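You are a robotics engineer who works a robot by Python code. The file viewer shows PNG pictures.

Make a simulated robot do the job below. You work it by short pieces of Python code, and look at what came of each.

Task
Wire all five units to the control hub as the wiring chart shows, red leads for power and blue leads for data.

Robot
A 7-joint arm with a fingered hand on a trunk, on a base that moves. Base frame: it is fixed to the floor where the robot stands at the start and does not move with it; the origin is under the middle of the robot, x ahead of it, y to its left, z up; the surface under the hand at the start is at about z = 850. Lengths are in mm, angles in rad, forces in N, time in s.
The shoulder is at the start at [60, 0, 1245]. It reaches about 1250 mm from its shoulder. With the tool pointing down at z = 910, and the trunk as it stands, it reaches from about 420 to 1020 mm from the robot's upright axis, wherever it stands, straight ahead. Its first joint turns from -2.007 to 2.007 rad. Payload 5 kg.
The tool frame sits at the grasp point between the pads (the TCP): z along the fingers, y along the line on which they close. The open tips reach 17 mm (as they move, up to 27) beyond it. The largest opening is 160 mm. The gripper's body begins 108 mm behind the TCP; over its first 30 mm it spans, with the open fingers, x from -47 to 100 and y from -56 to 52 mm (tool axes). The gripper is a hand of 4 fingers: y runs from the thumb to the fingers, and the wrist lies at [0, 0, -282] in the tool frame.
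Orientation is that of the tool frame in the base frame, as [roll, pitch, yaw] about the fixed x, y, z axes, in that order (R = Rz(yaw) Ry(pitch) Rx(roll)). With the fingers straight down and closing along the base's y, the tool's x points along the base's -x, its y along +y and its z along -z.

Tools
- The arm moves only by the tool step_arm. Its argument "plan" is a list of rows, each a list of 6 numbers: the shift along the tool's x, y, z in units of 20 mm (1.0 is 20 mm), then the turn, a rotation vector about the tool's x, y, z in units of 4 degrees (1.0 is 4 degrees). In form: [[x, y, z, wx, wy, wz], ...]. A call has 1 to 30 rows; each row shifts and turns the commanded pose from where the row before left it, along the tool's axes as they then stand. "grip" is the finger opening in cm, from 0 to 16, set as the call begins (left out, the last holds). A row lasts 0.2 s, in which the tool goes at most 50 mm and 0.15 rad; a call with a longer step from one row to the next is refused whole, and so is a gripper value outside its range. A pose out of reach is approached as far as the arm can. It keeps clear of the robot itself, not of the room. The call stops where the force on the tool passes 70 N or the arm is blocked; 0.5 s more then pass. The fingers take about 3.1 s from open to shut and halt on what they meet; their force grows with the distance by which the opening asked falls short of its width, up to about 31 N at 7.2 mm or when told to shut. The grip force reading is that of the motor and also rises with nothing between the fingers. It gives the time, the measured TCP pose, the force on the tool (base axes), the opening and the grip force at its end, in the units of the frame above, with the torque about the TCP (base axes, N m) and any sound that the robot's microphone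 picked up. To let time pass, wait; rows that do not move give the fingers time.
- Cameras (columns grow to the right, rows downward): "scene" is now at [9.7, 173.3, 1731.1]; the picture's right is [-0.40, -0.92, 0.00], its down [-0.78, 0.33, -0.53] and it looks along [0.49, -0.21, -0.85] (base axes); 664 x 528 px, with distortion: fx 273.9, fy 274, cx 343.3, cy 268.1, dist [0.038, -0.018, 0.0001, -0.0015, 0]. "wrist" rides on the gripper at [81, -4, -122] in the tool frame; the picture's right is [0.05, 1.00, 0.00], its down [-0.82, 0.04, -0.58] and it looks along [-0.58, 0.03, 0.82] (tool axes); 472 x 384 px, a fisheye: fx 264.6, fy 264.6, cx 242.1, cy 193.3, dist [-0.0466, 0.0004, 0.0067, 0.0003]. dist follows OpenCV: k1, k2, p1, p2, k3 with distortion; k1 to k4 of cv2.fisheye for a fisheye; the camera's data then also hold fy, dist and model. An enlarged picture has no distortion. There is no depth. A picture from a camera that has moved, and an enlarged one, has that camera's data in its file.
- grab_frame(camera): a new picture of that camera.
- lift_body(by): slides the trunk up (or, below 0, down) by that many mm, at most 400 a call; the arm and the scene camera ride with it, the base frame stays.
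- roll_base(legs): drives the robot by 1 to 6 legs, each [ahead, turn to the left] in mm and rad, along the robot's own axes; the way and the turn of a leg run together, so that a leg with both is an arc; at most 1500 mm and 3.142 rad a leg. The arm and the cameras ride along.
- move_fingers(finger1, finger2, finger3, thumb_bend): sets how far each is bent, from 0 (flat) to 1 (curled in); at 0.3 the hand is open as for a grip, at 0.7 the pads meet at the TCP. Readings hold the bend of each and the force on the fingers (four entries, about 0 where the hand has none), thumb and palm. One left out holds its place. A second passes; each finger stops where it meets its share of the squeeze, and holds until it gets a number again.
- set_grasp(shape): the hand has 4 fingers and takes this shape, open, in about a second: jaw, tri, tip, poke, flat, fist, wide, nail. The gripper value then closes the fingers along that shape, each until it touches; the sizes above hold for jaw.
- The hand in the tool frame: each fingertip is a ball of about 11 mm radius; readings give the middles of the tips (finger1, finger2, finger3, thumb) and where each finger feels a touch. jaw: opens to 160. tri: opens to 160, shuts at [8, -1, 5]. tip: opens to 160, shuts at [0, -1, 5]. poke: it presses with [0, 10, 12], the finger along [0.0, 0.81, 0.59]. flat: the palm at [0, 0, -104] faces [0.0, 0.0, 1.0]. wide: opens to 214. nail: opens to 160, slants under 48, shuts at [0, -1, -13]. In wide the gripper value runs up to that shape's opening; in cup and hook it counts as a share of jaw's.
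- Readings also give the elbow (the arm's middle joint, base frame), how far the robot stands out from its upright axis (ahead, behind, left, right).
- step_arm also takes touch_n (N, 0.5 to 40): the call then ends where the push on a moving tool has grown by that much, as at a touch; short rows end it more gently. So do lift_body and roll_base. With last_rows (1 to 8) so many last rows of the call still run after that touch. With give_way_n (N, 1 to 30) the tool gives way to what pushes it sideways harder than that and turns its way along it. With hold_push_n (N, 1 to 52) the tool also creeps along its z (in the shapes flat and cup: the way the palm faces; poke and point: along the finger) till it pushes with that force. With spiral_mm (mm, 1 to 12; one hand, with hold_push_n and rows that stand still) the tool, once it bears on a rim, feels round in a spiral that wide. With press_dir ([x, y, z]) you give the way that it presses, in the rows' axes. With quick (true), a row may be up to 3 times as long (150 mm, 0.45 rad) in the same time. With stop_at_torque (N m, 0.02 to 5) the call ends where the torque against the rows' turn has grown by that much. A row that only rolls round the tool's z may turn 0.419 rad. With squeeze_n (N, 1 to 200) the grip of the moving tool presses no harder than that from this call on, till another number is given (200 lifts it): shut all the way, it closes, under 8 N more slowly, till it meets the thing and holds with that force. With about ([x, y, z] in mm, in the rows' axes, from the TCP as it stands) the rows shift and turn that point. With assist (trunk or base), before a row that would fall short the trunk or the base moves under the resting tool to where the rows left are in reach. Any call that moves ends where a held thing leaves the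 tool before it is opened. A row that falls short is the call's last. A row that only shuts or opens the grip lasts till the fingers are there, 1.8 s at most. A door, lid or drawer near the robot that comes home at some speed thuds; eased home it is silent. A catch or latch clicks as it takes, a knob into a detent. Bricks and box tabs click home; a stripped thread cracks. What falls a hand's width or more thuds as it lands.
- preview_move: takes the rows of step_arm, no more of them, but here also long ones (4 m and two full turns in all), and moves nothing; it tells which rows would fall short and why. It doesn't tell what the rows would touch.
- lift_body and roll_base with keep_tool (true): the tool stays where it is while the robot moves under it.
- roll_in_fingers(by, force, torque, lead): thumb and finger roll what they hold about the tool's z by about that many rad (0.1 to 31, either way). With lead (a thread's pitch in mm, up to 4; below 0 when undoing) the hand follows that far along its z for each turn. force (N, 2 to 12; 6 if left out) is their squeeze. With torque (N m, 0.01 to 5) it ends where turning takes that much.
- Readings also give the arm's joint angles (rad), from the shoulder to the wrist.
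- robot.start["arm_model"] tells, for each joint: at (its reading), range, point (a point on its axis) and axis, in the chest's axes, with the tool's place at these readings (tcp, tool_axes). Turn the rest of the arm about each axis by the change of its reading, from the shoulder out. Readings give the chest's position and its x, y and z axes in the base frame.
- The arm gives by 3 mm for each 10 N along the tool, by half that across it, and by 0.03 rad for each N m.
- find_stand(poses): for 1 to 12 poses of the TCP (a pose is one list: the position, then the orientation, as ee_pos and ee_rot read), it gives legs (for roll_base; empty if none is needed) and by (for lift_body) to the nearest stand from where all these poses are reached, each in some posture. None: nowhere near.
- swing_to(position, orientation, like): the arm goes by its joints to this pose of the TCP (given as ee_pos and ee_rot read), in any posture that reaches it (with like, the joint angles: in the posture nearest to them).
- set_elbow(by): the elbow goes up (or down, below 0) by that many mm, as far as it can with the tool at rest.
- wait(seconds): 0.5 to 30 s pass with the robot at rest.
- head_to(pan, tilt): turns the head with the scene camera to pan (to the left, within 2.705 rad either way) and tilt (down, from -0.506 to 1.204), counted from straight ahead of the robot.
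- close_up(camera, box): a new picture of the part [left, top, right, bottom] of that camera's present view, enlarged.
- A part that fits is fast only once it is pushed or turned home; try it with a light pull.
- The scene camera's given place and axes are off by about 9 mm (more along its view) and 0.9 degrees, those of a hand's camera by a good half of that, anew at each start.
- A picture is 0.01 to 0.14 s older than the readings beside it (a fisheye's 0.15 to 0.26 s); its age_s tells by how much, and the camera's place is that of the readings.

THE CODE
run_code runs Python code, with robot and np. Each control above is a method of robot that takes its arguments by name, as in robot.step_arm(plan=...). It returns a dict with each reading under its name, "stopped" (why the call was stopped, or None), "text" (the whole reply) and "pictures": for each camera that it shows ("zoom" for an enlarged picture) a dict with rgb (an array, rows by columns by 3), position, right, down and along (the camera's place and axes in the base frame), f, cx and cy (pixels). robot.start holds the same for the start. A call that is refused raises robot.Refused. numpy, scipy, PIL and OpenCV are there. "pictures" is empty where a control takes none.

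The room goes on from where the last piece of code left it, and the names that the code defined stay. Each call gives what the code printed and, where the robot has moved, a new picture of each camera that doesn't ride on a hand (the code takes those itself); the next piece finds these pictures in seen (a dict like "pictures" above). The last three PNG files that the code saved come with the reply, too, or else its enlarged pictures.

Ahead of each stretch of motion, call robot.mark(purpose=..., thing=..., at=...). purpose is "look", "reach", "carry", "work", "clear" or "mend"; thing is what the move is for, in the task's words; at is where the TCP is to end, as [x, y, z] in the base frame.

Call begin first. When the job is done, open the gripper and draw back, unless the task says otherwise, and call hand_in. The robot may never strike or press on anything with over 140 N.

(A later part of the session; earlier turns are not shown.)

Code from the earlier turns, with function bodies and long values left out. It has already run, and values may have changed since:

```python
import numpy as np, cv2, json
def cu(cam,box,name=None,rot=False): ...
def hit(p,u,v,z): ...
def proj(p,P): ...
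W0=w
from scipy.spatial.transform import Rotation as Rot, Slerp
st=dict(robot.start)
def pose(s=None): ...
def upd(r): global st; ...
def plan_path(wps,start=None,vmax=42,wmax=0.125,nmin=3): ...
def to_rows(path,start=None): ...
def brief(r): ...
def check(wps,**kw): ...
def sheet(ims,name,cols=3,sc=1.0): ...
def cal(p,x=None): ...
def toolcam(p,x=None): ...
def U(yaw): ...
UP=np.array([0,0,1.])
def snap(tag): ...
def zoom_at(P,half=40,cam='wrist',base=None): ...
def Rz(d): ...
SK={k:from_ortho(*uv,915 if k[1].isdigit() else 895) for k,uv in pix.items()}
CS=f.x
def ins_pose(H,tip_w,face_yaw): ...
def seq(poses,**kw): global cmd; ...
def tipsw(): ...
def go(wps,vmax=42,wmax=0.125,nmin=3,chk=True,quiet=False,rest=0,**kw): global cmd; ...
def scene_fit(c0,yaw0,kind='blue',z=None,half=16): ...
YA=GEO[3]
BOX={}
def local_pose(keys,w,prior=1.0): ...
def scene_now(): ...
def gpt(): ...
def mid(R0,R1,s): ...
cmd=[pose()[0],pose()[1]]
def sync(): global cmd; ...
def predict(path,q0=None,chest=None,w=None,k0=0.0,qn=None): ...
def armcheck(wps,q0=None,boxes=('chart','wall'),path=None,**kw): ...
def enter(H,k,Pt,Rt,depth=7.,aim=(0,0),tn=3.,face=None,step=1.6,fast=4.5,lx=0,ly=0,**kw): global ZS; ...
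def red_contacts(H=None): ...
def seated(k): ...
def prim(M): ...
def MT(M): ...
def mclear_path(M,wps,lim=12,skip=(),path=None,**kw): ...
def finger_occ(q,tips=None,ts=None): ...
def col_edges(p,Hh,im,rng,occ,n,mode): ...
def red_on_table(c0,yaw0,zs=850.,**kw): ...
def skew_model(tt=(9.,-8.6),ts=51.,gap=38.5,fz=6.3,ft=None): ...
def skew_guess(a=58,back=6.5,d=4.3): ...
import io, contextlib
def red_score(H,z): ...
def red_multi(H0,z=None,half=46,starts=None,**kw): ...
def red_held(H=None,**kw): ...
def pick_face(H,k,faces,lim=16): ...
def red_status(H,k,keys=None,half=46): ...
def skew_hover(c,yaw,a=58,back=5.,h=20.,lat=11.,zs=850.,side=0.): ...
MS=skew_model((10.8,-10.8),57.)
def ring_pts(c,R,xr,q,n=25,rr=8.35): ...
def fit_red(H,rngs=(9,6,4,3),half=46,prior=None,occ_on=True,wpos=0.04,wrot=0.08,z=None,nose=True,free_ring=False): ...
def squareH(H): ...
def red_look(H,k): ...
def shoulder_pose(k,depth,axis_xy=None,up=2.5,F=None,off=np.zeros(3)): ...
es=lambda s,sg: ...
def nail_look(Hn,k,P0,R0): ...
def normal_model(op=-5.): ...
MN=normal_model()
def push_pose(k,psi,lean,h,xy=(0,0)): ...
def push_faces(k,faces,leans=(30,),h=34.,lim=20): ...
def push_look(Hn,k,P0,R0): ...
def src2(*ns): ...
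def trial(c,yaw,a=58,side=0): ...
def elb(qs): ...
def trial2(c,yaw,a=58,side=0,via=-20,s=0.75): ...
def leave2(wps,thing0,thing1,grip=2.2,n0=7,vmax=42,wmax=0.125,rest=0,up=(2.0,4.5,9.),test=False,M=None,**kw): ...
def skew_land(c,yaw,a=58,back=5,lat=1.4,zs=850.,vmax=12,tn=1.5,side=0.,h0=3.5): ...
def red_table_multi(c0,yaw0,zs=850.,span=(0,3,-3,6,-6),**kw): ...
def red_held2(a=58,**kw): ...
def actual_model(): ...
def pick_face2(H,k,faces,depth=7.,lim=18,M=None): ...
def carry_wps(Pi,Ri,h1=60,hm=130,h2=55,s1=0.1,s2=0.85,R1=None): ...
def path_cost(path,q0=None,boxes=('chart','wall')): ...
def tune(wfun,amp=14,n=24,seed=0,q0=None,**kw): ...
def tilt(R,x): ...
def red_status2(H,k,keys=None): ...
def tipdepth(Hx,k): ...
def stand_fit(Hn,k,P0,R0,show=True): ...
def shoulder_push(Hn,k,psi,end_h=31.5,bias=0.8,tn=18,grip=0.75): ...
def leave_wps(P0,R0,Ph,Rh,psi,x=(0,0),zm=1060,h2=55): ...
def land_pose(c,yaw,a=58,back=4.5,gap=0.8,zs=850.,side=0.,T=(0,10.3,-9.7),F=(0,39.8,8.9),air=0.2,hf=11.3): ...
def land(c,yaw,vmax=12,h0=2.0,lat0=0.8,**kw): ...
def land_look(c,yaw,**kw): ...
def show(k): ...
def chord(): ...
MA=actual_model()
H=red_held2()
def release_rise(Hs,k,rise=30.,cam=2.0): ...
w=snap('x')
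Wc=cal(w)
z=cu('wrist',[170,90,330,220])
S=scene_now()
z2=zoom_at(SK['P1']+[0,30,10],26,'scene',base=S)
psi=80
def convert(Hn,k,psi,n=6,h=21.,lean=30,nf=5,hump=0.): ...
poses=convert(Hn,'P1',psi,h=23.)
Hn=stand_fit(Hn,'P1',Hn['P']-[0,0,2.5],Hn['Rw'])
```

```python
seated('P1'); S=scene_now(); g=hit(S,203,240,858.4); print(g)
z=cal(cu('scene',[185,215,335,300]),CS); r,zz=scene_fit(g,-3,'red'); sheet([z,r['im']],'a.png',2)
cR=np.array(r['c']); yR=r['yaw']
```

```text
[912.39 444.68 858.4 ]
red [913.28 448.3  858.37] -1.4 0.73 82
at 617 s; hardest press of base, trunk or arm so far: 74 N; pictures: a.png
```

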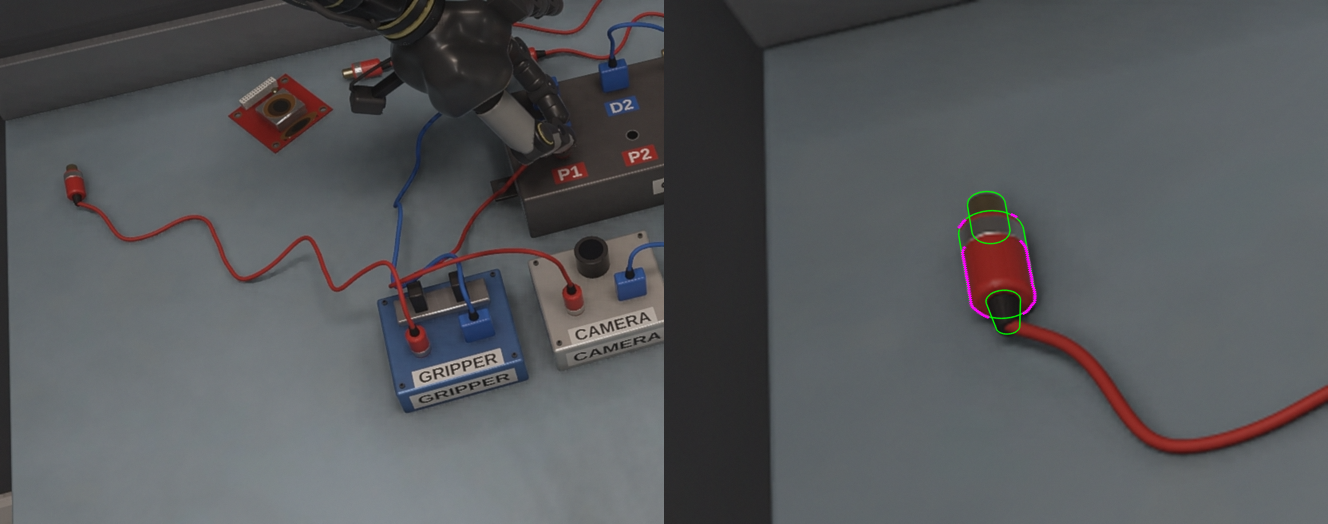

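```python
yR=-3.
pick_face2(H,'P2',range(60,161,15),M=MA); push_faces('P2',range(60,161,15),h=32.)
Pl,Rl=land_pose(cR,yR,air=-0.3,hf=11.6,back=4.0); Ph=Pl+32*UP+6*U(yR+90); Rh=Rl
P0,R0=pose(); R0=cmd[1]
def leave_wps2(P0,R0,Ph,Rh,x=(0,0),zm=1060,h2=55,d0=(0,0,0)):
    return [(P0+UP*32+d0,R0),(P0*[1,1,0]+UP*(zm-20)+0.12*(Ph-P0)*[1,1,0]+d0,mid(R0,Rh,0.1)),((P0+Ph)/2*[1,1,0]+UP*zm,tilt(mid(R0,Rh,0.5),x)),(Ph+UP*h2+0.08*(P0-Ph)*[1,1,0],mid(R0,Rh,0.93)),(Ph,Rh)]
wps,qs=tune(lambda x:leave_wps2(P0,R0,Ph,Rh,x,zm=1055),amp=10,n=8)
path,qs=leave2(wps,'','',test=True); print(check(wps+[(Pl,Rl)])); print(predict([(Pl,Rl)],qs[-1])[-1].round(2))
```

```text
60 {'f2/hub': 9.0, 'thumb/hub': 9.0}
75 {'f2/hub': 9.0, 'thumb/hub': 9.0, 'f1/bootD1': 14.5}
90 {'f2/hub': 9.0, 'thumb/hub': 9.0, 'f1/bootD1': 11.4}
105 {'f2/hub': 9.0, 'thumb/hub': 9.0, 'thumb/motor': 16.3, 'f1/bootD1': 17.7}
120 {'f2/hub': 9.0, 'thumb/hub': 9.0}
135 {'f2/hub': 9.0, 'thumb/hub': 9.0}
150 {'f2/hub': 9.0, 'thumb/hub': 9.0}
30 60 {'f2/bootD2': 13.5, 'thumb/hub': 15.2, 'f2/hub': 17.1, 'f2/plugD2': 18.7}
30 75 {'f2/bootD2': 14.1, 'thumb/hub': 15.2, 'f2/hub': 17.1, 'f2/plugD2': 18.6}
30 90 {'thumb/hub': 15.2, 'f2/hub': 17.1, 'f1/bootD1': 18.1, 'f2/bootD2': 18.7}
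30 105 {'f1/bootD1': 9.9, 'f1/plugD1': 14.7, 'thumb/hub': 15.2, 'f2/hub': 17.1}
30 120 {'f1/plugD1': 14.6, 'thumb/hub': 15.2, 'f2/hub': 17.1, 'f1/bootD1': 19.6}
30 135 {'thumb/hub': 15.2, 'f2/hub': 17.1, 'f2/bootP1': 19.1}
30 150 {'thumb/hub': 15.2, 'f2/bootP1': 16.6, 'f2/hub': 17.1}
cost 3.47 x [ 2.7 -4.6] end q [-0.75  1.6   0.03  0.57  1.84 -1.16  0.17] arm dist 234 plain cost 3.52
23 every row is in reach
arm axis distances {} end q [-0.75  1.6   0.03  0.57  1.84 -1.16  0.17] elbow [ 423.  339. 1238.]
   min|q6| 0.85 elbow z min 1237 {'f2/plugP1': (-2.8, '1/23'), 'thumb/plugP1': (-3.3, '1/23'), 'f2/bootP1': (-0.3, '1/23'), 'thumb/bootP1': (-1.5, '1/23')}
every row is in reach
[-0.75  1.66  0.03  0.5   1.84 -1.15  0.17]
at 617 s; hardest press of base, trunk or arm so far: 74 N; pictures: scene
```

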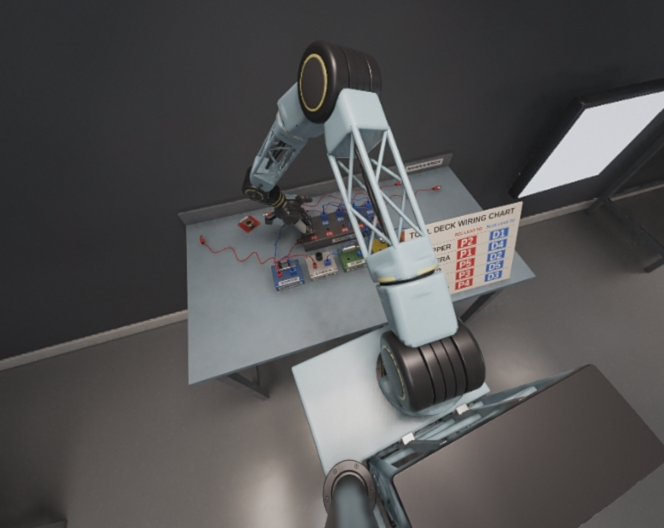

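```python
r=leave2(wps,'red plug in hub socket P1','red lead of the GRIPPER, free plug',at=Pl)
if not r['stopped']:
    r=upd(robot.move_fingers(finger1=0,finger3=0,thumb_bend=0.82,finger2=0.485)); brief(r)
    w=snap('x'); c1,y1,Hq=red_table_multi(cR,yR,span=(0,3,-3)); sheet([w,Hq['im']],'a.png',2)
```

```text
t 618.8 stop None pos [751.8, 89.7, 1037.8] F [0.1, 0.2, -0.1] T [0.03, 0.0, 0.05] q [0.056, 0.848, 0.508, 1.656, 2.201, -1.08, -1.798]
   bend [0.02, 0.65, 0.02, 0.64] ff [0.0, 0.0, 0.1, 0.1, 0.1, 0.1] tips [0.3, 21.8, 6.4] [-0.6, -24.3, 3.8] err [-0.24 -1.36  0.67] [0.1  0.02 0.05]
   >> joints allow a turn about the tool's z of: [5.236, -1.222]
   >> hardest press of base, trunk or arm so far: 74 N
   >> stops so far: 1
t 622.6 stop None pos [921.5, 478.2, 886.9] F [0.2, 0.2, 0.6] T [0.01, -0.04, -0.03] q [-0.745, 1.59, 0.044, 0.583, 1.827, -1.161, 0.18]
   bend [0.02, 0.65, 0.02, 0.64] ff [0.0, 0.0, 0.0, 0.0, 0.1, 0.1] tips [0.3, 21.8, 6.4] [-0.6, -24.3, 3.8] err [-0.66 -1.09  0.1 ] [-0.01  0.05 -0.17]
   >> joints allow a turn about the tool's z of: [2.793, -3.142]
   >> hardest press of base, trunk or arm so far: 74 N
   >> stops so far: 1
t 623.8 stop None pos [922.5, 478.5, 887.5] F [-0.1, 0.05, 0.09] T [0.0, -0.02, -0.01] q [-0.745, 1.588, 0.044, 0.588, 1.826, -1.159, 0.182]
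   bend [0.0, 0.49, 0.0, 0.82] ff [0.1, 0.0, 0.1, 0.1, 0.1, 0.1] tips [0.1, 52.6, 6.9] [-0.3, 10.2, -11.1] err [ 0.34 -0.79  0.7 ] [ 0.05 -0.06  0.04]
   >> hardest press of base, trunk or arm so far: 74 N
   >> stops so far: 1
[(50, [913.3, 445.9, 858.8], np.float64(0.9)), (48, [913.3, 446.0, 859.0], np.float64(0.2)), (22, [909.6, 445.3, 858.2], np.float64(-3.6)), (20, [913.4, 447.1, 859.2], np.float64(-4.8))]
at 624 s; hardest press of base, trunk or arm so far: 74 N; pictures: scene, a.png
```

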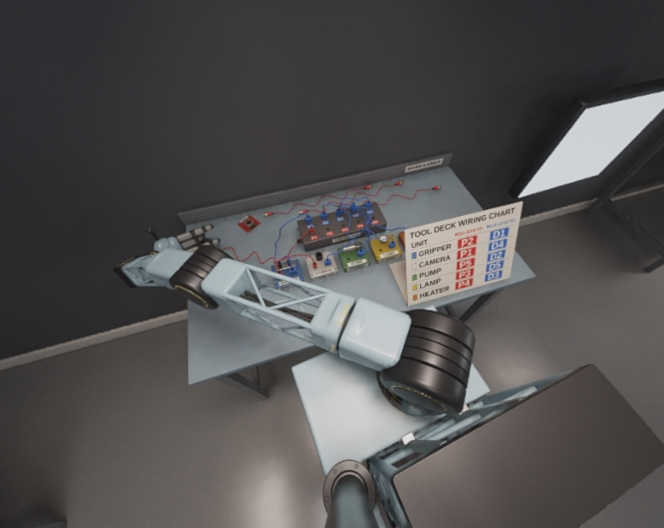

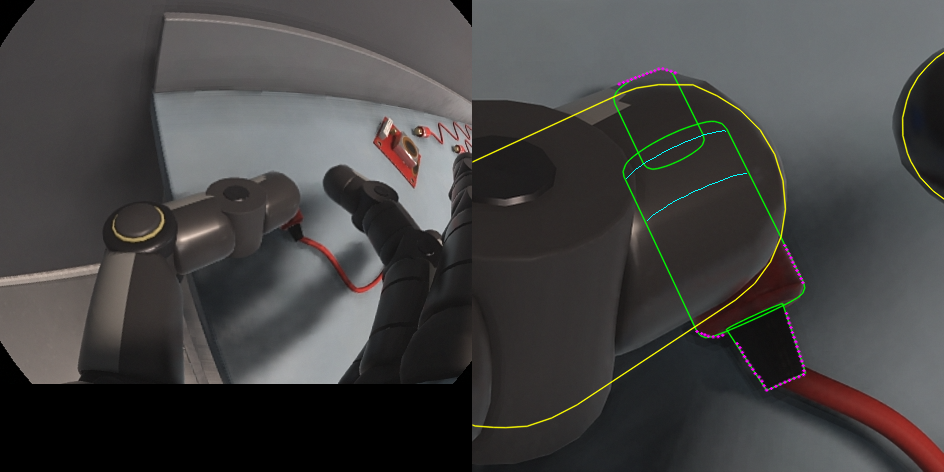

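```python
c1=np.array([913.3,446.4,858.4]); y1=-0.5
r=land(c1,y1,air=-0.4,hf=11.4,h0=1.8,back=4.5,gap=1.5); c4,y4=land_look(c1,y1)
```

```text
clearance {'f2/table': 2.6, 'f3/table': 9.2, 'thumb/table': -0.1}
t 625.3 stop None pos [919.3, 471.8, 854.7] F [-0.2, 0.3, 0.0] T [0.01, 0.0, 0.02] q [-0.754, 1.597, -0.002, 0.646, 1.815, -1.091, 0.237]
   bend [0.0, 0.48, 0.0, 0.82] ff [0.1, 0.0, 0.1, 0.1, 0.0, 0.0] tips [-0.1, 54.1, 7.3] [-0.7, 11.6, -10.8] err [-0.65 -2.28 -1.14] [-0.2  -0.17  0.07]
   >> joints allow a turn about the tool's z of: [2.793, -3.142]
   >> hardest press of base, trunk or arm so far: 74 N
   >> stops so far: 1
t 626.1 stop None pos [919.0, 473.8, 856.7] F [0.9, 0.1, 0.1] T [-0.03, -0.02, -0.03] q [-0.754, 1.6, 0.0, 0.635, 1.817, -1.093, 0.232]
   bend [0.0, 0.48, 0.0, 0.82] ff [0.0, 0.0, 0.0, 0.1, 0.1, 0.0] tips [-0.1, 54.1, 7.3] [-0.3, 9.9, -10.7] err [-1.64 -0.75  0.8 ] [-0.2  -0.17  0.07]
   >> joints allow a turn about the tool's z of: [2.793, -3.142]
   >> hardest press of base, trunk or arm so far: 74 N
   >> stops so far: 1
nail over table 1.6 closed finger z 13.5 tips z [73.3 18.  23.1 14. ]
red: c [-3.35 28.28  7.57] tip [ 9.79 19.24 26.42] axis [ 0.53 -0.37  0.76] med 0.32 [68, 41, 29] [17, 25] ring 
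   lying at [912.08 445.19 858.12] yaw -1.1 pitch 0.3
1 along -8.0 lat -22.7 up 9.9
3 along -5.6 lat 24.8 up 5.9
at 626 s; hardest press of base, trunk or arm so far: 74 N; pictures: scene, a.png
```

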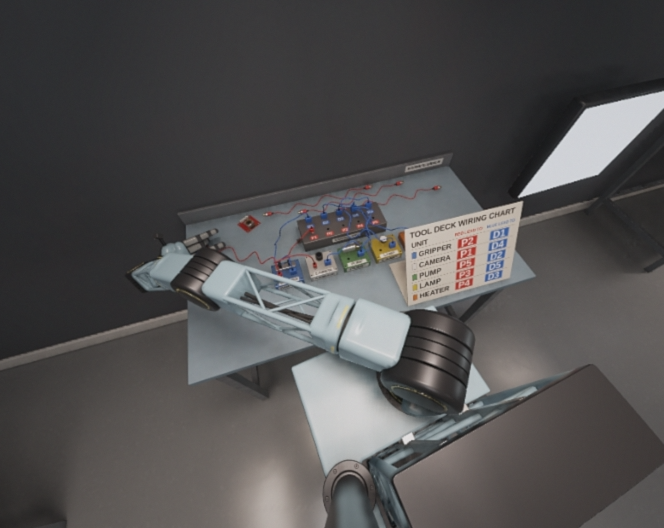

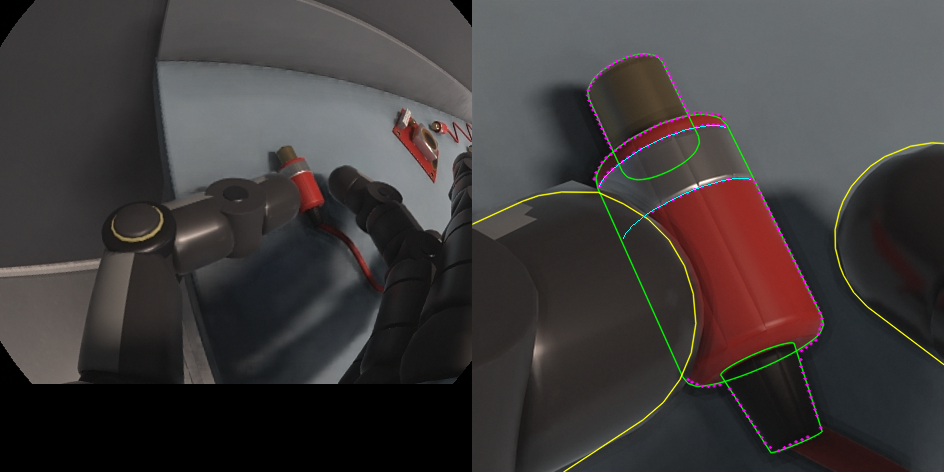

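```python
def settle(dz,lat,yaw,along=0.):
    d=-dz*UP+lat*U(yaw+90)+along*U(yaw); r=seq([(cmd[0]+d*0.6,cmd[1]),(cmd[0]+d,cmd[1])]); print('tips z',(tipsw()[:,2]-850).round(1)); return r
def pinch():
    global H
    r=upd(robot.move_fingers(finger2=0.66)); brief(r); print('tips z',(tipsw()[:,2]-850).round(1))
    if st['finger forces'][1]<2.5: print('no grip'); return False
    r=upd(robot.move_fingers(thumb_bend=0.825)); brief(r); print('tips z',(tipsw()[:,2]-850).round(1))
    w=snap('closed'); H=red_held2(); chord(); sheet([w,H['im']],'a.png',2); return True
r=settle(1.6,-2.5,y4)
if max(st['finger forces'])>0.4 or st['force'][2]>1.2: pinch()
```

```text
t 627.0 stop None pos [920.4, 472.1, 855.0] F [-0.7, -0.3, 3.0] T [-0.03, 0.01, 0.0] q [-0.752, 1.597, 0.0, 0.644, 1.813, -1.089, 0.237]
   bend [0.0, 0.48, 0.0, 0.82] ff [0.0, 0.0, 0.0, 0.0, 3.3, 0.0] tips [-0.1, 54.1, 7.3] [0.6, 9.9, -9.8] err [-0.19  0.05  0.7 ] [-0.2  -0.17 -0.05]
   >> touch: [-, -, -, [-8.3, 4.3, 0.1]]
   >> joints allow a turn about the tool's z of: [2.793, -3.142]
   >> hardest press of base, trunk or arm so far: 74 N
   >> stops so far: 1
tips z [71.6 16.3 21.4 12.7]
t 628.3 stop None pos [921.1, 470.8, 857.1] F [-1.3, -1.9, 6.86] T [-0.14, 0.06, -0.01] q [-0.752, 1.595, -0.002, 0.644, 1.813, -1.093, 0.232]
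   bend [0.0, 0.57, 0.0, 0.78] ff [0.0, 8.4, 0.1, 0.0, 5.8, 0.1] tips [-0.6, 35.9, 9.0] [0.3, 5.9, -7.6] err [ 0.51 -1.25  2.8 ] [-0.48 -0.18 -0.14]
   >> touch: [-, [-3.1, 29.4, 5.7], -, [-0.8, 9.9, 2.8]]
   >> hardest press of base, trunk or arm so far: 74 N
   >> stops so far: 1
tips z [74.2 12.5 23.9 12.4]
t 629.2 stop None pos [920.9, 472.9, 857.2] F [-0.12, -0.58, 6.53] T [-0.17, 0.03, 0.05] q [-0.752, 1.597, -0.002, 0.644, 1.813, -1.093, 0.232]
   bend [0.0, 0.56, 0.0, 0.81] ff [0.0, 9.4, 0.0, 0.1, 8.6, 0.0] tips [0.2, 37.1, 10.1] [0.3, 6.1, -7.2] err [0.31 0.85 2.9 ] [-0.47 -0.24 -0.09]
   >> touch: [-, [-3.2, 31.2, 7.8], -, [-1.4, 11.8, 3.5]]
   >> hardest press of base, trunk or arm so far: 74 N
   >> stops so far: 1
tips z [74.2 13.1 24.  12.4]
score 76 c [-2.77 21.06  6.07] tip [10.36  9.07 23.22] a 57.6 side -7.3
contact (off-centre deg, axial deg, dist) [(27.8, -4.3, 7.2), (23.7, 17.9, 12.2)] forces 9.4 8.6 span 35.5 opening 108.3
   offset d 4.8 back 1.9
chord 18.5
at 629 s; hardest press of base, trunk or arm so far: 74 N; pictures: scene, a.png
```

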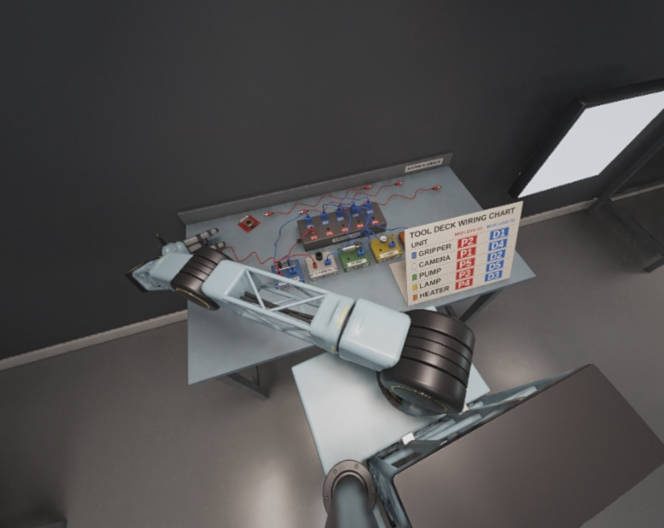

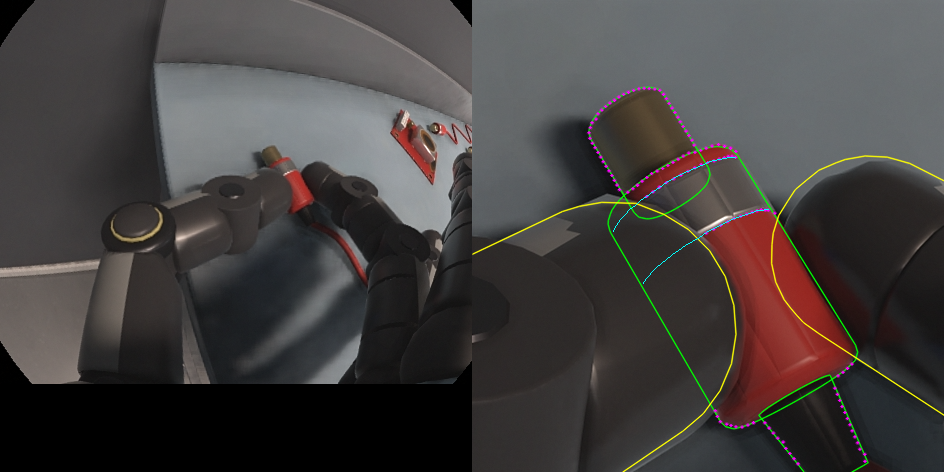

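```python
def lift_check(thing,at):
    global H
    robot.mark(purpose='carry',thing=thing,at=[float(v) for v in at])
    p0,R0=cmd; r=seq([(p0+UP*h,R0) for h in (1.5,3.5,7,11)])
    w=snap('lifted'); H=red_held2(); chord(); sheet([w,H['im']],'a.png',2)
lift_check('red lead of the GRIPPER, free plug to hub socket P2',ins_pose(H,SK['P2']+13*UP,125)[0])
BOX.pop('looseR1f',None); MA=actual_model(); pick_face2(H,'P2',range(100,151,10))
face=128; Pi,Ri=ins_pose(H,SK['P2']+13*UP,face); P0,R0=cmd
wps,qs=tune(lambda x:carry_wps(Pi,Ri,hm=110,h2=70,R1=tilt(mid(R0,Ri,0.5),x)),amp=12,n=12,vmax=26,wmax=0.11)
print(check(wps,vmax=26,wmax=0.11)); print([round(float(q[5]),1) for q in qs],[round(float(q[4]),1) for q in qs]); print(mclear_path(MA,wps,lim=35,vmax=26,wmax=0.11)); armcheck(wps,vmax=26,wmax=0.11)
Pp,Rp=push_pose('P2',face,30,33); print(check(wps+[(Pp+20*UP,Rp),(Pp,Rp)],vmax=26,wmax=0.11)); armcheck(wps+[(Pp+20*UP,Rp),(Pp,Rp)]);
```

```text
t 630.5 stop None pos [919.2, 470.5, 865.1] F [-0.2, -0.5, -0.3] T [0.0, 0.02, -0.02] q [-0.752, 1.569, 0.0, 0.681, 1.808, -1.087, 0.246]
   bend [0.0, 0.56, 0.0, 0.81] ff [0.0, 6.7, 0.0, 0.0, 6.8, 0.1] tips [0.2, 37.1, 10.1] [0.3, 6.1, -7.2] err [-1.39 -1.55 -0.2 ] [-0.24 -0.11 -0.04]
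   >> touch: [-, [-3.3, 28.9, 6.5], -, [-1.0, 12.2, 1.8]]
   >> joints allow a turn about the tool's z of: [2.793, -3.142]
   >> hardest press of base, trunk or arm so far: 74 N
   >> stops so far: 1
score 36 c [-3.29 20.57  6.66] tip [ 9.97  9.14 24.09] a 57.4 side -5.8
contact (off-centre deg, axial deg, dist) [(20.9, -3.7, 9.6), (19.7, 15.0, 10.9)] forces 6.7 6.8 span 35.5 opening 108.7
   offset d 5.7 back 2.3
chord 16.6
100 {'thumb/hub': 6.4, 'f2/hub': 8.3, 'thumb/motor': 15.2, 'f1/bootD1': 16.1}
110 {'thumb/hub': 6.4, 'f2/hub': 8.3, 'thumb/motor': 13.0}
120 {'thumb/hub': 6.4, 'f2/hub': 8.3, 'thumb/motor': 16.8}
130 {'thumb/hub': 6.4, 'f2/hub': 8.3}
140 {'thumb/hub': 6.4, 'f2/hub': 8.3}
150 {'thumb/hub': 6.4, 'f2/hub': 8.3}
cost 4.30 x [ 3.3 -5.5] end q [-0.28  0.87 -0.41  2.33 -0.2  -0.82 -0.43] arm dist 141 plain cost 4.33
every row is in reach
[-1.1, -1.0, -1.0, -1.0, -0.9, -0.9, -0.8, -0.8, -0.8, -0.7, -0.7, -0.7, -0.7, -0.6, -0.6, -0.6, -0.6, -0.6, -0.6, -0.7, -0.7, -0.7, -0.7, -0.7, -0.7, -0.7, -0.8, -0.8, -0.8] [1.8, 1.8, 1.7, 1.7, 1.6, 1.6, 1.5, 1.5, 1.4, 1.4, 1.3, 1.2, 1.2, 1.1, 1.0, 0.9, 0.8, 0.7, 0.5, 0.4, 0.3, 0.2, 0.1, -0.0, -0.1, -0.2, -0.2, -0.2, -0.2]
{'f2/table': (20.7, '1/29'), 'f3/table': (33.5, '1/29'), 'thumb/table': (18.0, '1/29'), 'palm/table': (34.7, '1/29'), 'f2/bootP1': (30.8, '29/29'), 'f2/hub': (28.3, '29/29'), 'thumb/hub': (26.4, '29/29'), 'f2/plugD2': (34.7, '29/29'), 'f2/plugP1': (33.3, '29/29')}
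arm axis distances {} end q [-0.28  0.87 -0.41  2.33 -0.2  -0.82 -0.43] elbow [ 457.   96. 1581.]
every row is in reach
arm axis distances {} end q [-0.63  0.91 -0.63  2.04  0.04  0.07 -0.45] elbow [ 410.  223. 1572.]
at 630 s; hardest press of base, trunk or arm so far: 74 N; pictures: scene, a.png
```

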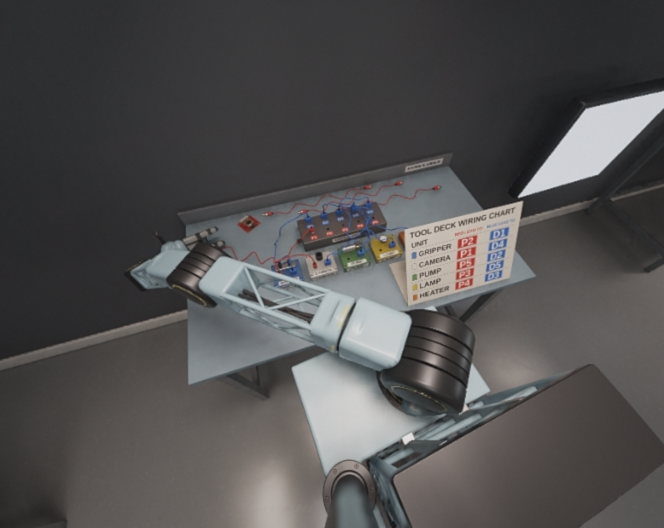

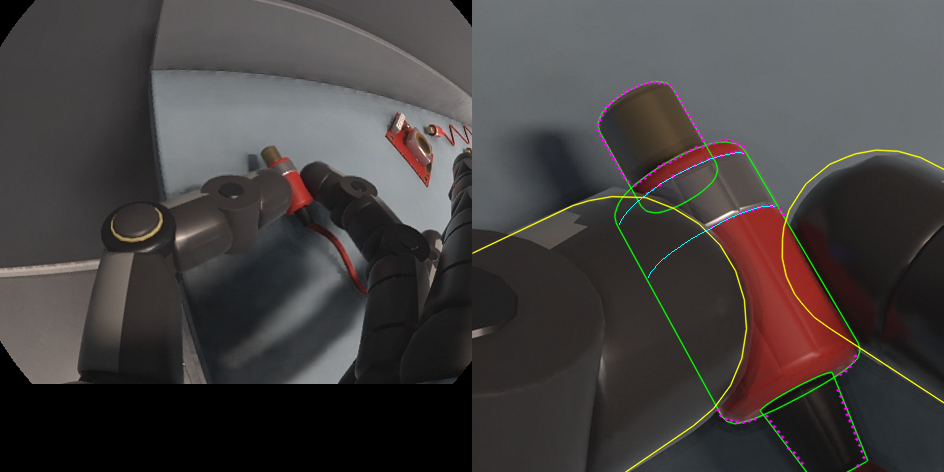

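```python
face=118; Pi,Ri=ins_pose(H,SK['P2']+13*UP,face); wps=carry_wps(Pi,Ri,hm=110,h2=70)
qs=armcheck(wps,vmax=26,wmax=0.11); Pp,Rp=push_pose('P2',face,30,33); print(predict(plan_path([(Pp+20*UP,Rp),(Pp,Rp)],start=(Pi,Ri)),qs[-1])[-1].round(2))
robot.mark(purpose='carry',thing='red lead of the GRIPPER, free plug to hub socket P2',at=[float(v) for v in Pi])
r=go(wps,vmax=27,wmax=0.11,rest=2)
if not r['stopped']: H,Pt,Rt=red_status2(H,'P2')
```

```text
arm axis distances {} end q [-0.38  0.88 -0.43  2.32  0.02 -0.74 -0.39] elbow [ 446.  137. 1578.]
[-0.69  0.96 -0.7   1.99  0.23  0.21 -0.43]
t 636.6 stop None pos [690.7, -57.7, 943.0] F [0.21, -0.09, -0.39] T [0.01, 0.0, -0.01] q [-0.382, 0.887, -0.429, 2.32, 0.012, -0.742, -0.384]
   bend [0.0, 0.57, 0.0, 0.81] ff [0.0, 6.3, 0.1, 0.1, 6.6, 0.0] tips [0.0, 35.8, 9.3] [0.3, 6.1, -7.2] err [-0.3  0.   0.6] [ 0.    0.05 -0.07]
   >> touch: [-, [-2.9, 28.8, 7.2], -, [-0.8, 14.3, 1.4]]
   >> joints allow a turn about the tool's z of: [5.411, -3.142]
   >> hardest press of base, trunk or arm so far: 74 N
   >> stops so far: 1
score -39 c [-3.02 20.15  6.96] tip [ 9.62  9.52 25.33] a 59.2 side -3.2
contact (off-centre deg, axial deg, dist) [(25.2, -0.3, 7.9), (12.9, 11.1, 11.9)] forces 6.3 6.6 span 34.0 opening 108.4
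   offset d 5.6 back 3.1
P2 [-1.16 -0.63  0.  ] 0.19 60 2.13 True
TIP-SOCKET (hub axes) [ 0.13 -0.76 12.88] axis deg [ 3.16 -0.1 ] face 117.9 true-read [-0.84 -0.49 -0.17]
at 637 s; hardest press of base, trunk or arm so far: 74 N; pictures: scene, a.png
```

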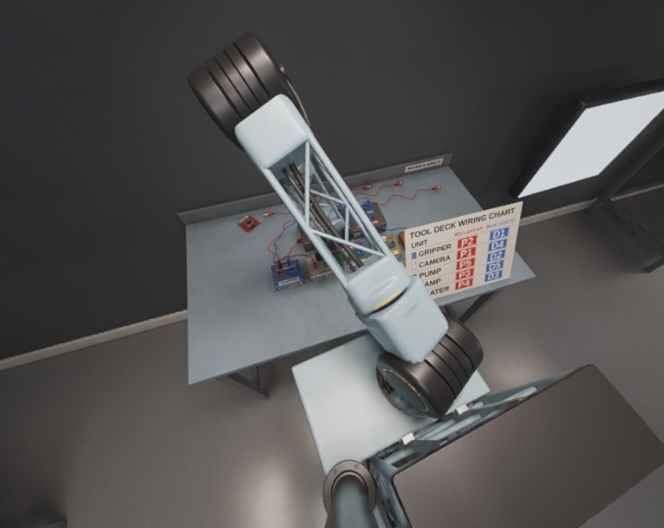

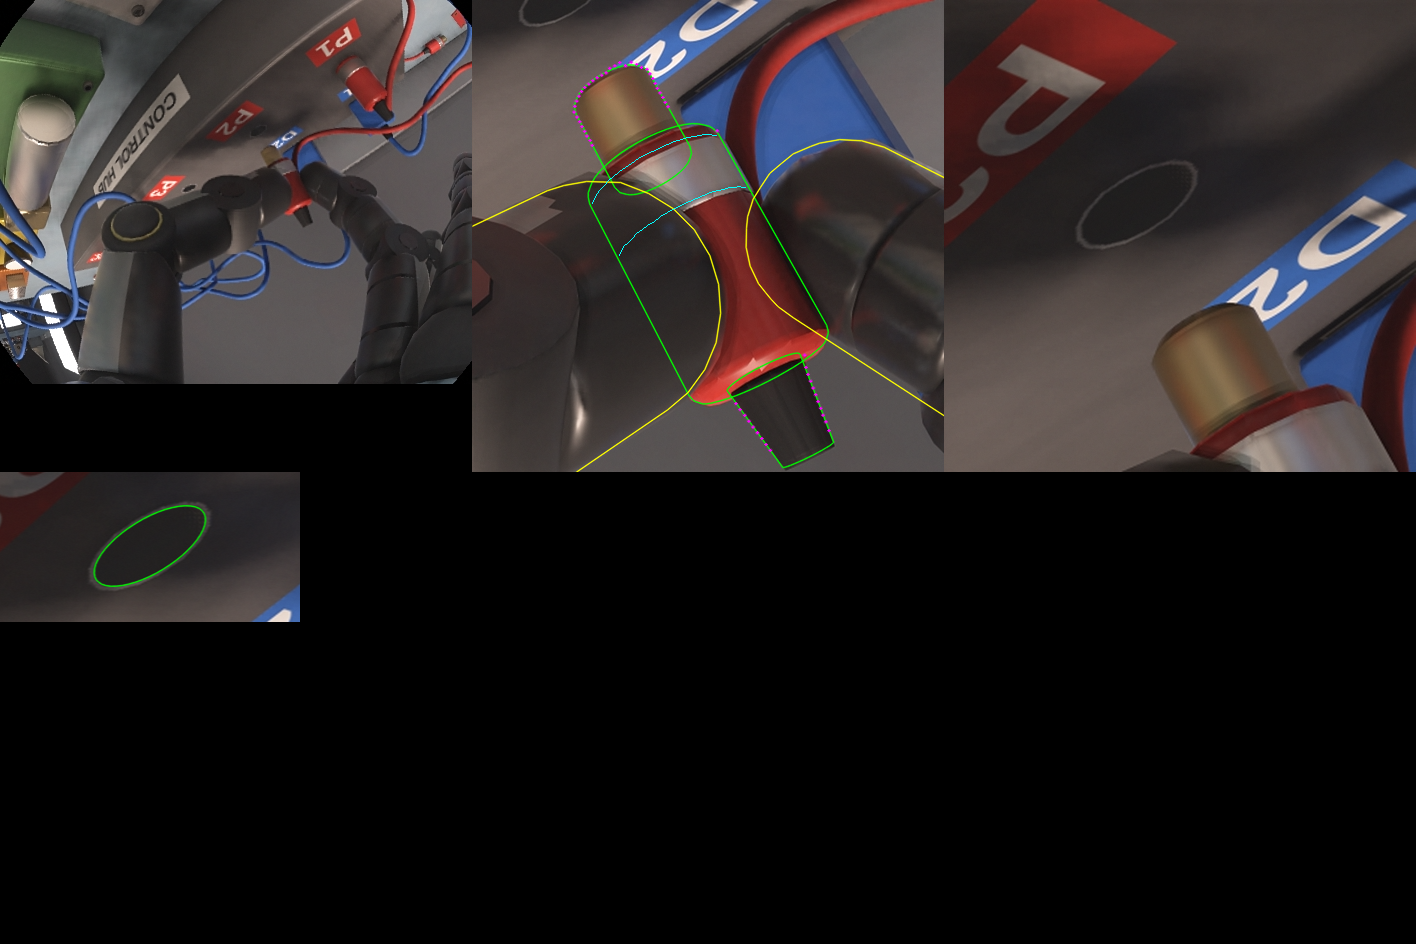

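```python
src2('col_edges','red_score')
def Hfrom(c,tip):
    ax=np.array(tip)-c; ax/=np.linalg.norm(ax); return squareH(dict(kind='red',c=np.array(c,float),tip=np.array(tip,float),R=np.stack([ax,ax,ax],1)))
H0=Hfrom([-3.29,20.57,6.66],[9.97,9.14,24.09])
Hf=fit_red(H0,rngs=(6,4,3),half=46); sheet([Hf['im']],'a.png',1,2)
```

```text
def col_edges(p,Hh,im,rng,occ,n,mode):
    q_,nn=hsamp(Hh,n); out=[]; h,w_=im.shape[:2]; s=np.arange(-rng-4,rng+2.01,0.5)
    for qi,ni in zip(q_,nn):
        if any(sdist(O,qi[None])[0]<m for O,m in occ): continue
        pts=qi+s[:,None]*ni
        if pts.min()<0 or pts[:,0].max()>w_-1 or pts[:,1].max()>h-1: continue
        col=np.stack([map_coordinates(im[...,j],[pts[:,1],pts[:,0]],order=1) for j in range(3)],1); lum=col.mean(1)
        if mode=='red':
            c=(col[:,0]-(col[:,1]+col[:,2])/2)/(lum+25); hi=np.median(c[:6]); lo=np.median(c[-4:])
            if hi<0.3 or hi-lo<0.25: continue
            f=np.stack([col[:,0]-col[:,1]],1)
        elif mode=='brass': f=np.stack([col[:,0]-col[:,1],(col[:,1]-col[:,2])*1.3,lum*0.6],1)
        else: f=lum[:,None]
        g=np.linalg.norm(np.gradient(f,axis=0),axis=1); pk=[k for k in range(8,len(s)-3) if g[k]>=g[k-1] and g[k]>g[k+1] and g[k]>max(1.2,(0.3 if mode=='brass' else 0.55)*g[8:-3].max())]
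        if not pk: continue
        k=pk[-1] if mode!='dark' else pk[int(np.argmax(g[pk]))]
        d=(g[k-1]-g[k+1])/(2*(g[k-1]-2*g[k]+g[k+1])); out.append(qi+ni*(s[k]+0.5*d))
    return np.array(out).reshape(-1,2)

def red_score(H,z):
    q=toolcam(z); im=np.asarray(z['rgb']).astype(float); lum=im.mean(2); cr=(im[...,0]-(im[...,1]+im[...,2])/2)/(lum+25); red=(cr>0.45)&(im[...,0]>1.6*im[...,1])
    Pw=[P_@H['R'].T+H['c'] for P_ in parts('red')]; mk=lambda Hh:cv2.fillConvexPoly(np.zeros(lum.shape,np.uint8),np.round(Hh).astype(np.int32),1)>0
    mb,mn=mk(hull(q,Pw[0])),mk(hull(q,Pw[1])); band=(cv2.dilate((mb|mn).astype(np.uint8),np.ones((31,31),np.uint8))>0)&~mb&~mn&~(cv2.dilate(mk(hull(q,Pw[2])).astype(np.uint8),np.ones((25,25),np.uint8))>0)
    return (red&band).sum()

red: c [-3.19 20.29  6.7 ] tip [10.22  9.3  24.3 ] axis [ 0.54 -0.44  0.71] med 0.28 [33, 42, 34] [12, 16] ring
at 637 s; hardest press of base, trunk or arm so far: 74 N; pictures: a.png
```

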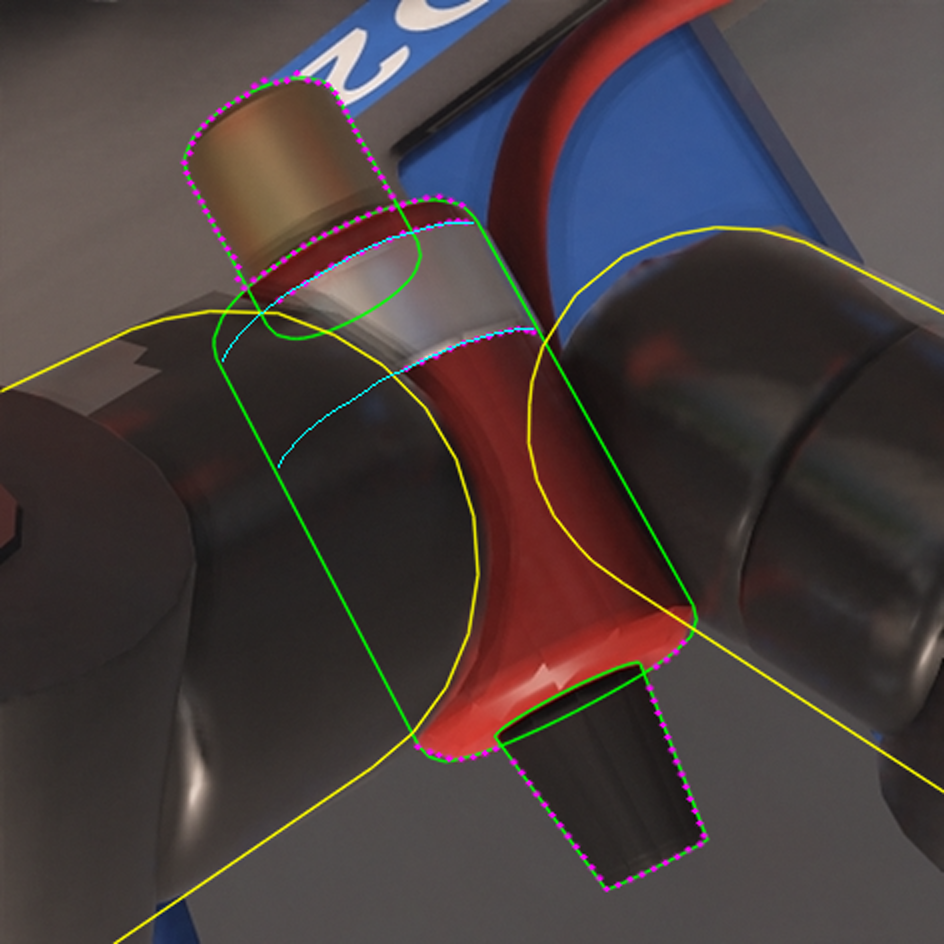

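```python
H=squareH(Hf); w=snap('x'); Pt3,Rt3,_=local_pose(['P2'],w,prior=0.5); print('tight prior:',(Pt3+Rt3@H['tip']-SK['P2'])@Rz(YA))
def refit(H0,nose=True,half=46,show=True):
    best_=None; u,v=proj(toolcam(W0),H0['c'])[0]; z=cu('wrist',[int(u-half),int(v-half),int(u-half)+2*half,int(v-half)+2*half])
    for da,dn,dy in ((0,0,0),(-2,0,0),(-2,-1.5,0),(0,0,1.5),(0,0,-1.5),(-4,-1.5,0)):
        with contextlib.redirect_stdout(io.StringIO()):
            try: Hf=fit_red(dict(c=H0['c']+H0['R']@[da,dy,dn],R=H0['R']),rngs=(10,6,4,3),z=z,nose=nose)
            except Exception: continue
        if best_ is None or Hf['inl']>best_['inl']: best_=Hf
    Hf=squareH(best_); Rp=MS['Q'].T@Hf['R']; print('inl %.0f'%Hf['inl'],'c',Hf['c'],'tip',Hf['tip'],'a %.1f side %.1f'%(np.degrees(np.arctan2(Rp[2,0],Rp[0,0])),np.degrees(np.arcsin(Rp[1,0])))); red_contacts(Hf); return Hf
def in_look(H,k):
    w=snap('in '+k); Hn=refit(H,nose=False); sheet([w,Hn['im'],np.clip(np.asarray(zoom_at(SK[k]+3*UP,26,base=cal(w))['rgb']).astype(float)*1.4,0,255)],'a.png',3); tipdepth(Hn,k); return Hn
robot.mark(purpose='work',thing='red plug into hub socket P2',at=[float(v) for v in ins_pose(H,SK['P2']-6*UP,face)[0]])
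r=enter(H,'P2',Pt3,Rt3,depth=8.5,tn=6.0,face=face,step=1.4)
Hs=in_look(H,'P2')
```

```text
P2 [-1.16 -0.64  0.  ] 0.23 60 2.13 True
tight prior: [-0.98 -0.37 13.18]
t 638.8 stop stopped in row 9: the held thing left the tool; the commanded pose is now the measured one pos [693.7, -58.3, 926.2] F [0.2, 0.4, 0.0] T [0.0, 0.02, 0.01] q [-0.394, 0.925, -0.431, 2.3, 0.038, -0.742, -0.391]
   bend [0.0, 0.63, 0.0, 0.82] ff [0.0, 0.0, 0.0, 0.0, 0.1, 0.0] tips [0.0, 24.4, 5.9] [-0.4, 10.1, -8.5] err [0. 0. 0.] [-0.16 -0.24  0.21]
   >> joints allow a turn about the tool's z of: [5.411, -2.967]
   >> hardest press of base, trunk or arm so far: 74 N
   >> stops so far: 1
   >> stopped in row 9: the held thing left the tool; the commanded pose is now the measured one
depth about 4.0
inl 18 c [-1.44 20.59  7.49] tip [14.68  5.83 19.  ] a 46.3 side -19.2
contact (off-centre deg, axial deg, dist) [] forces 0.0 0.1 span 20.3 opening 104.8
   offset d 3.6 back 1.3
tip rel socket [-4.74  1.66 -3.96] lean deg [17.17 -2.01]
at 639 s; hardest press of base, trunk or arm so far: 74 N; pictures: scene, a.png
```

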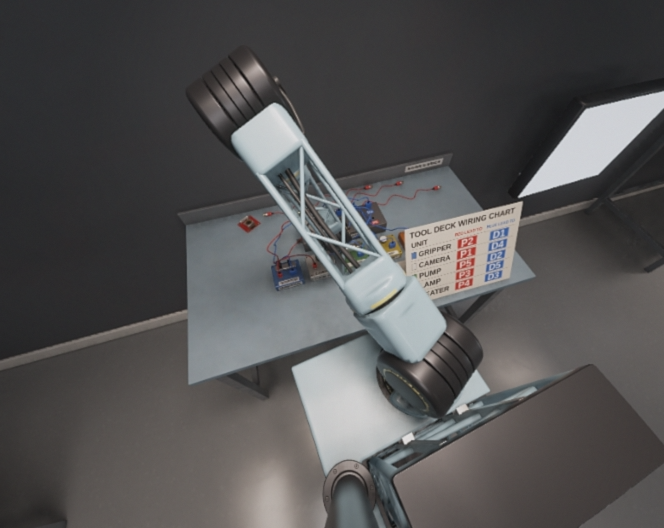

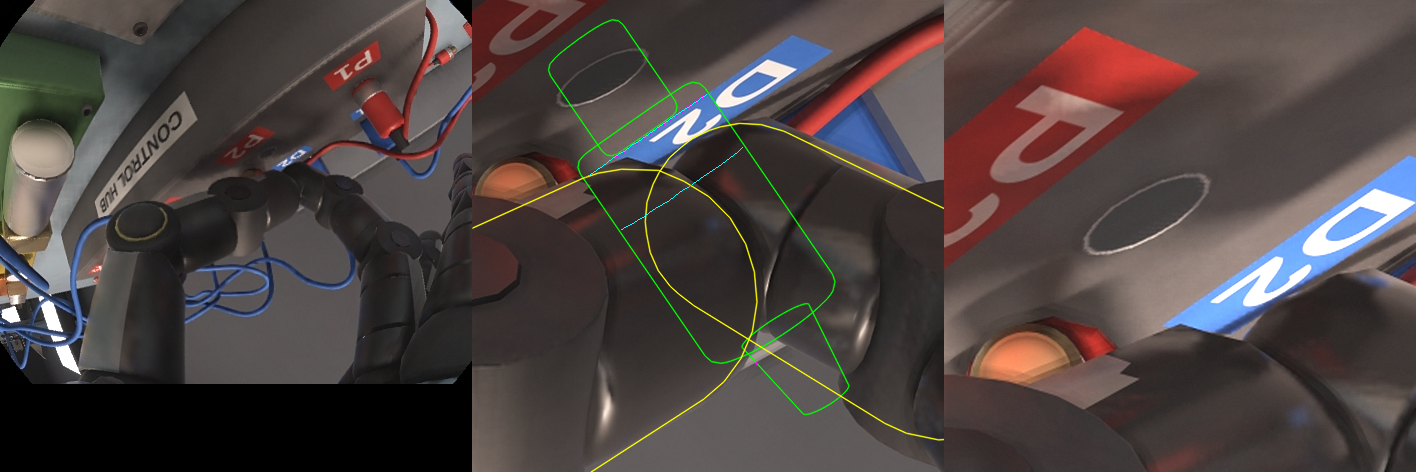

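```python
w=snap('x'); S=scene_now(); z2=zoom_at(SK['P2']+[0,-30,5],30,'scene',base=S); z1=cu('wrist',[170,120,350,266])
sheet([w,z1,z2],'a.png',3); print(tipsw()-SK['P2'])
```

```text
[[ 43.76  94.25  65.54]
 [  3.53   4.55  21.64]
 [ 63.75  48.83  99.32]
 [-15.31  -1.84  25.67]]
at 639 s; hardest press of base, trunk or arm so far: 74 N; pictures: a.png
```

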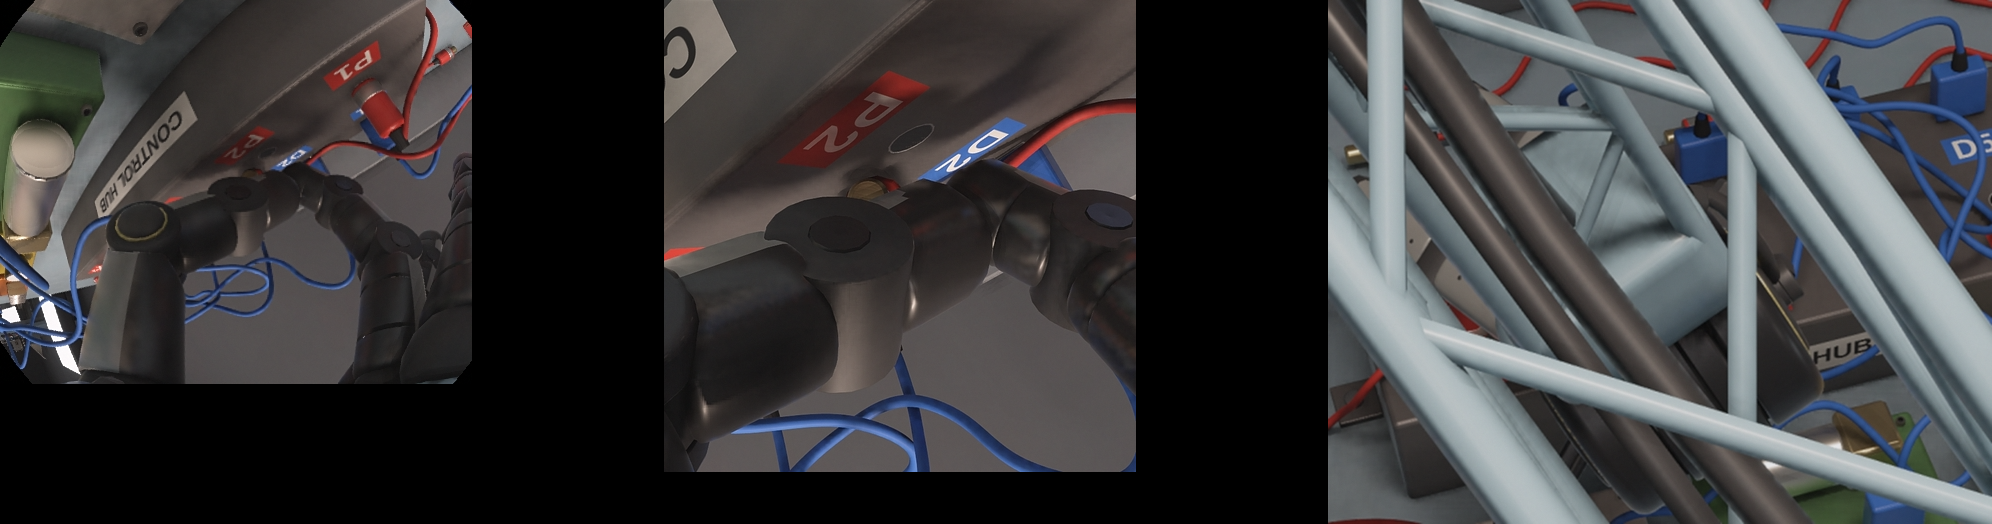

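```python
sync(); p0,R0=cmd; print(hit(cal(w),252.5,176.5,919.7)-SK['P2'])
robot.mark(purpose='mend',thing='red lead of the GRIPPER, fallen plug',at=[float(v) for v in p0+UP*70])
r=go([(p0+UP*70,R0)],vmax=22,rest=2)
w=snap('x'); S=scene_now(); z2=zoom_at(SK['P2']+[0,-30,5],30,'scene',base=S); z1=zoom_at(SK['P2']+[10,-30,8],70,base=cal(w))
sheet([w,z1,z2],'a.png',3)
```

```text
[ -9.93 -11.71   8.41]
t 640.4 stop None pos [693.5, -58.0, 996.9] F [-0.13, 0.24, 0.03] T [0.01, 0.01, 0.0] q [-0.419, 0.759, -0.473, 2.346, 0.003, -0.632, -0.424]
   bend [0.0, 0.63, 0.0, 0.82] ff [0.0, 0.0, 0.1, 0.0, 0.0, 0.0] tips [0.0, 24.4, 5.9] [-0.4, 10.1, -8.5] err [-0.2  0.3  0.7] [0. 0. 0.]
   >> joints allow a turn about the tool's z of: [5.585, -3.665]
   >> hardest press of base, trunk or arm so far: 74 N
   >> stops so far: 1
at 640 s; hardest press of base, trunk or arm so far: 74 N; pictures: scene, a.png
```

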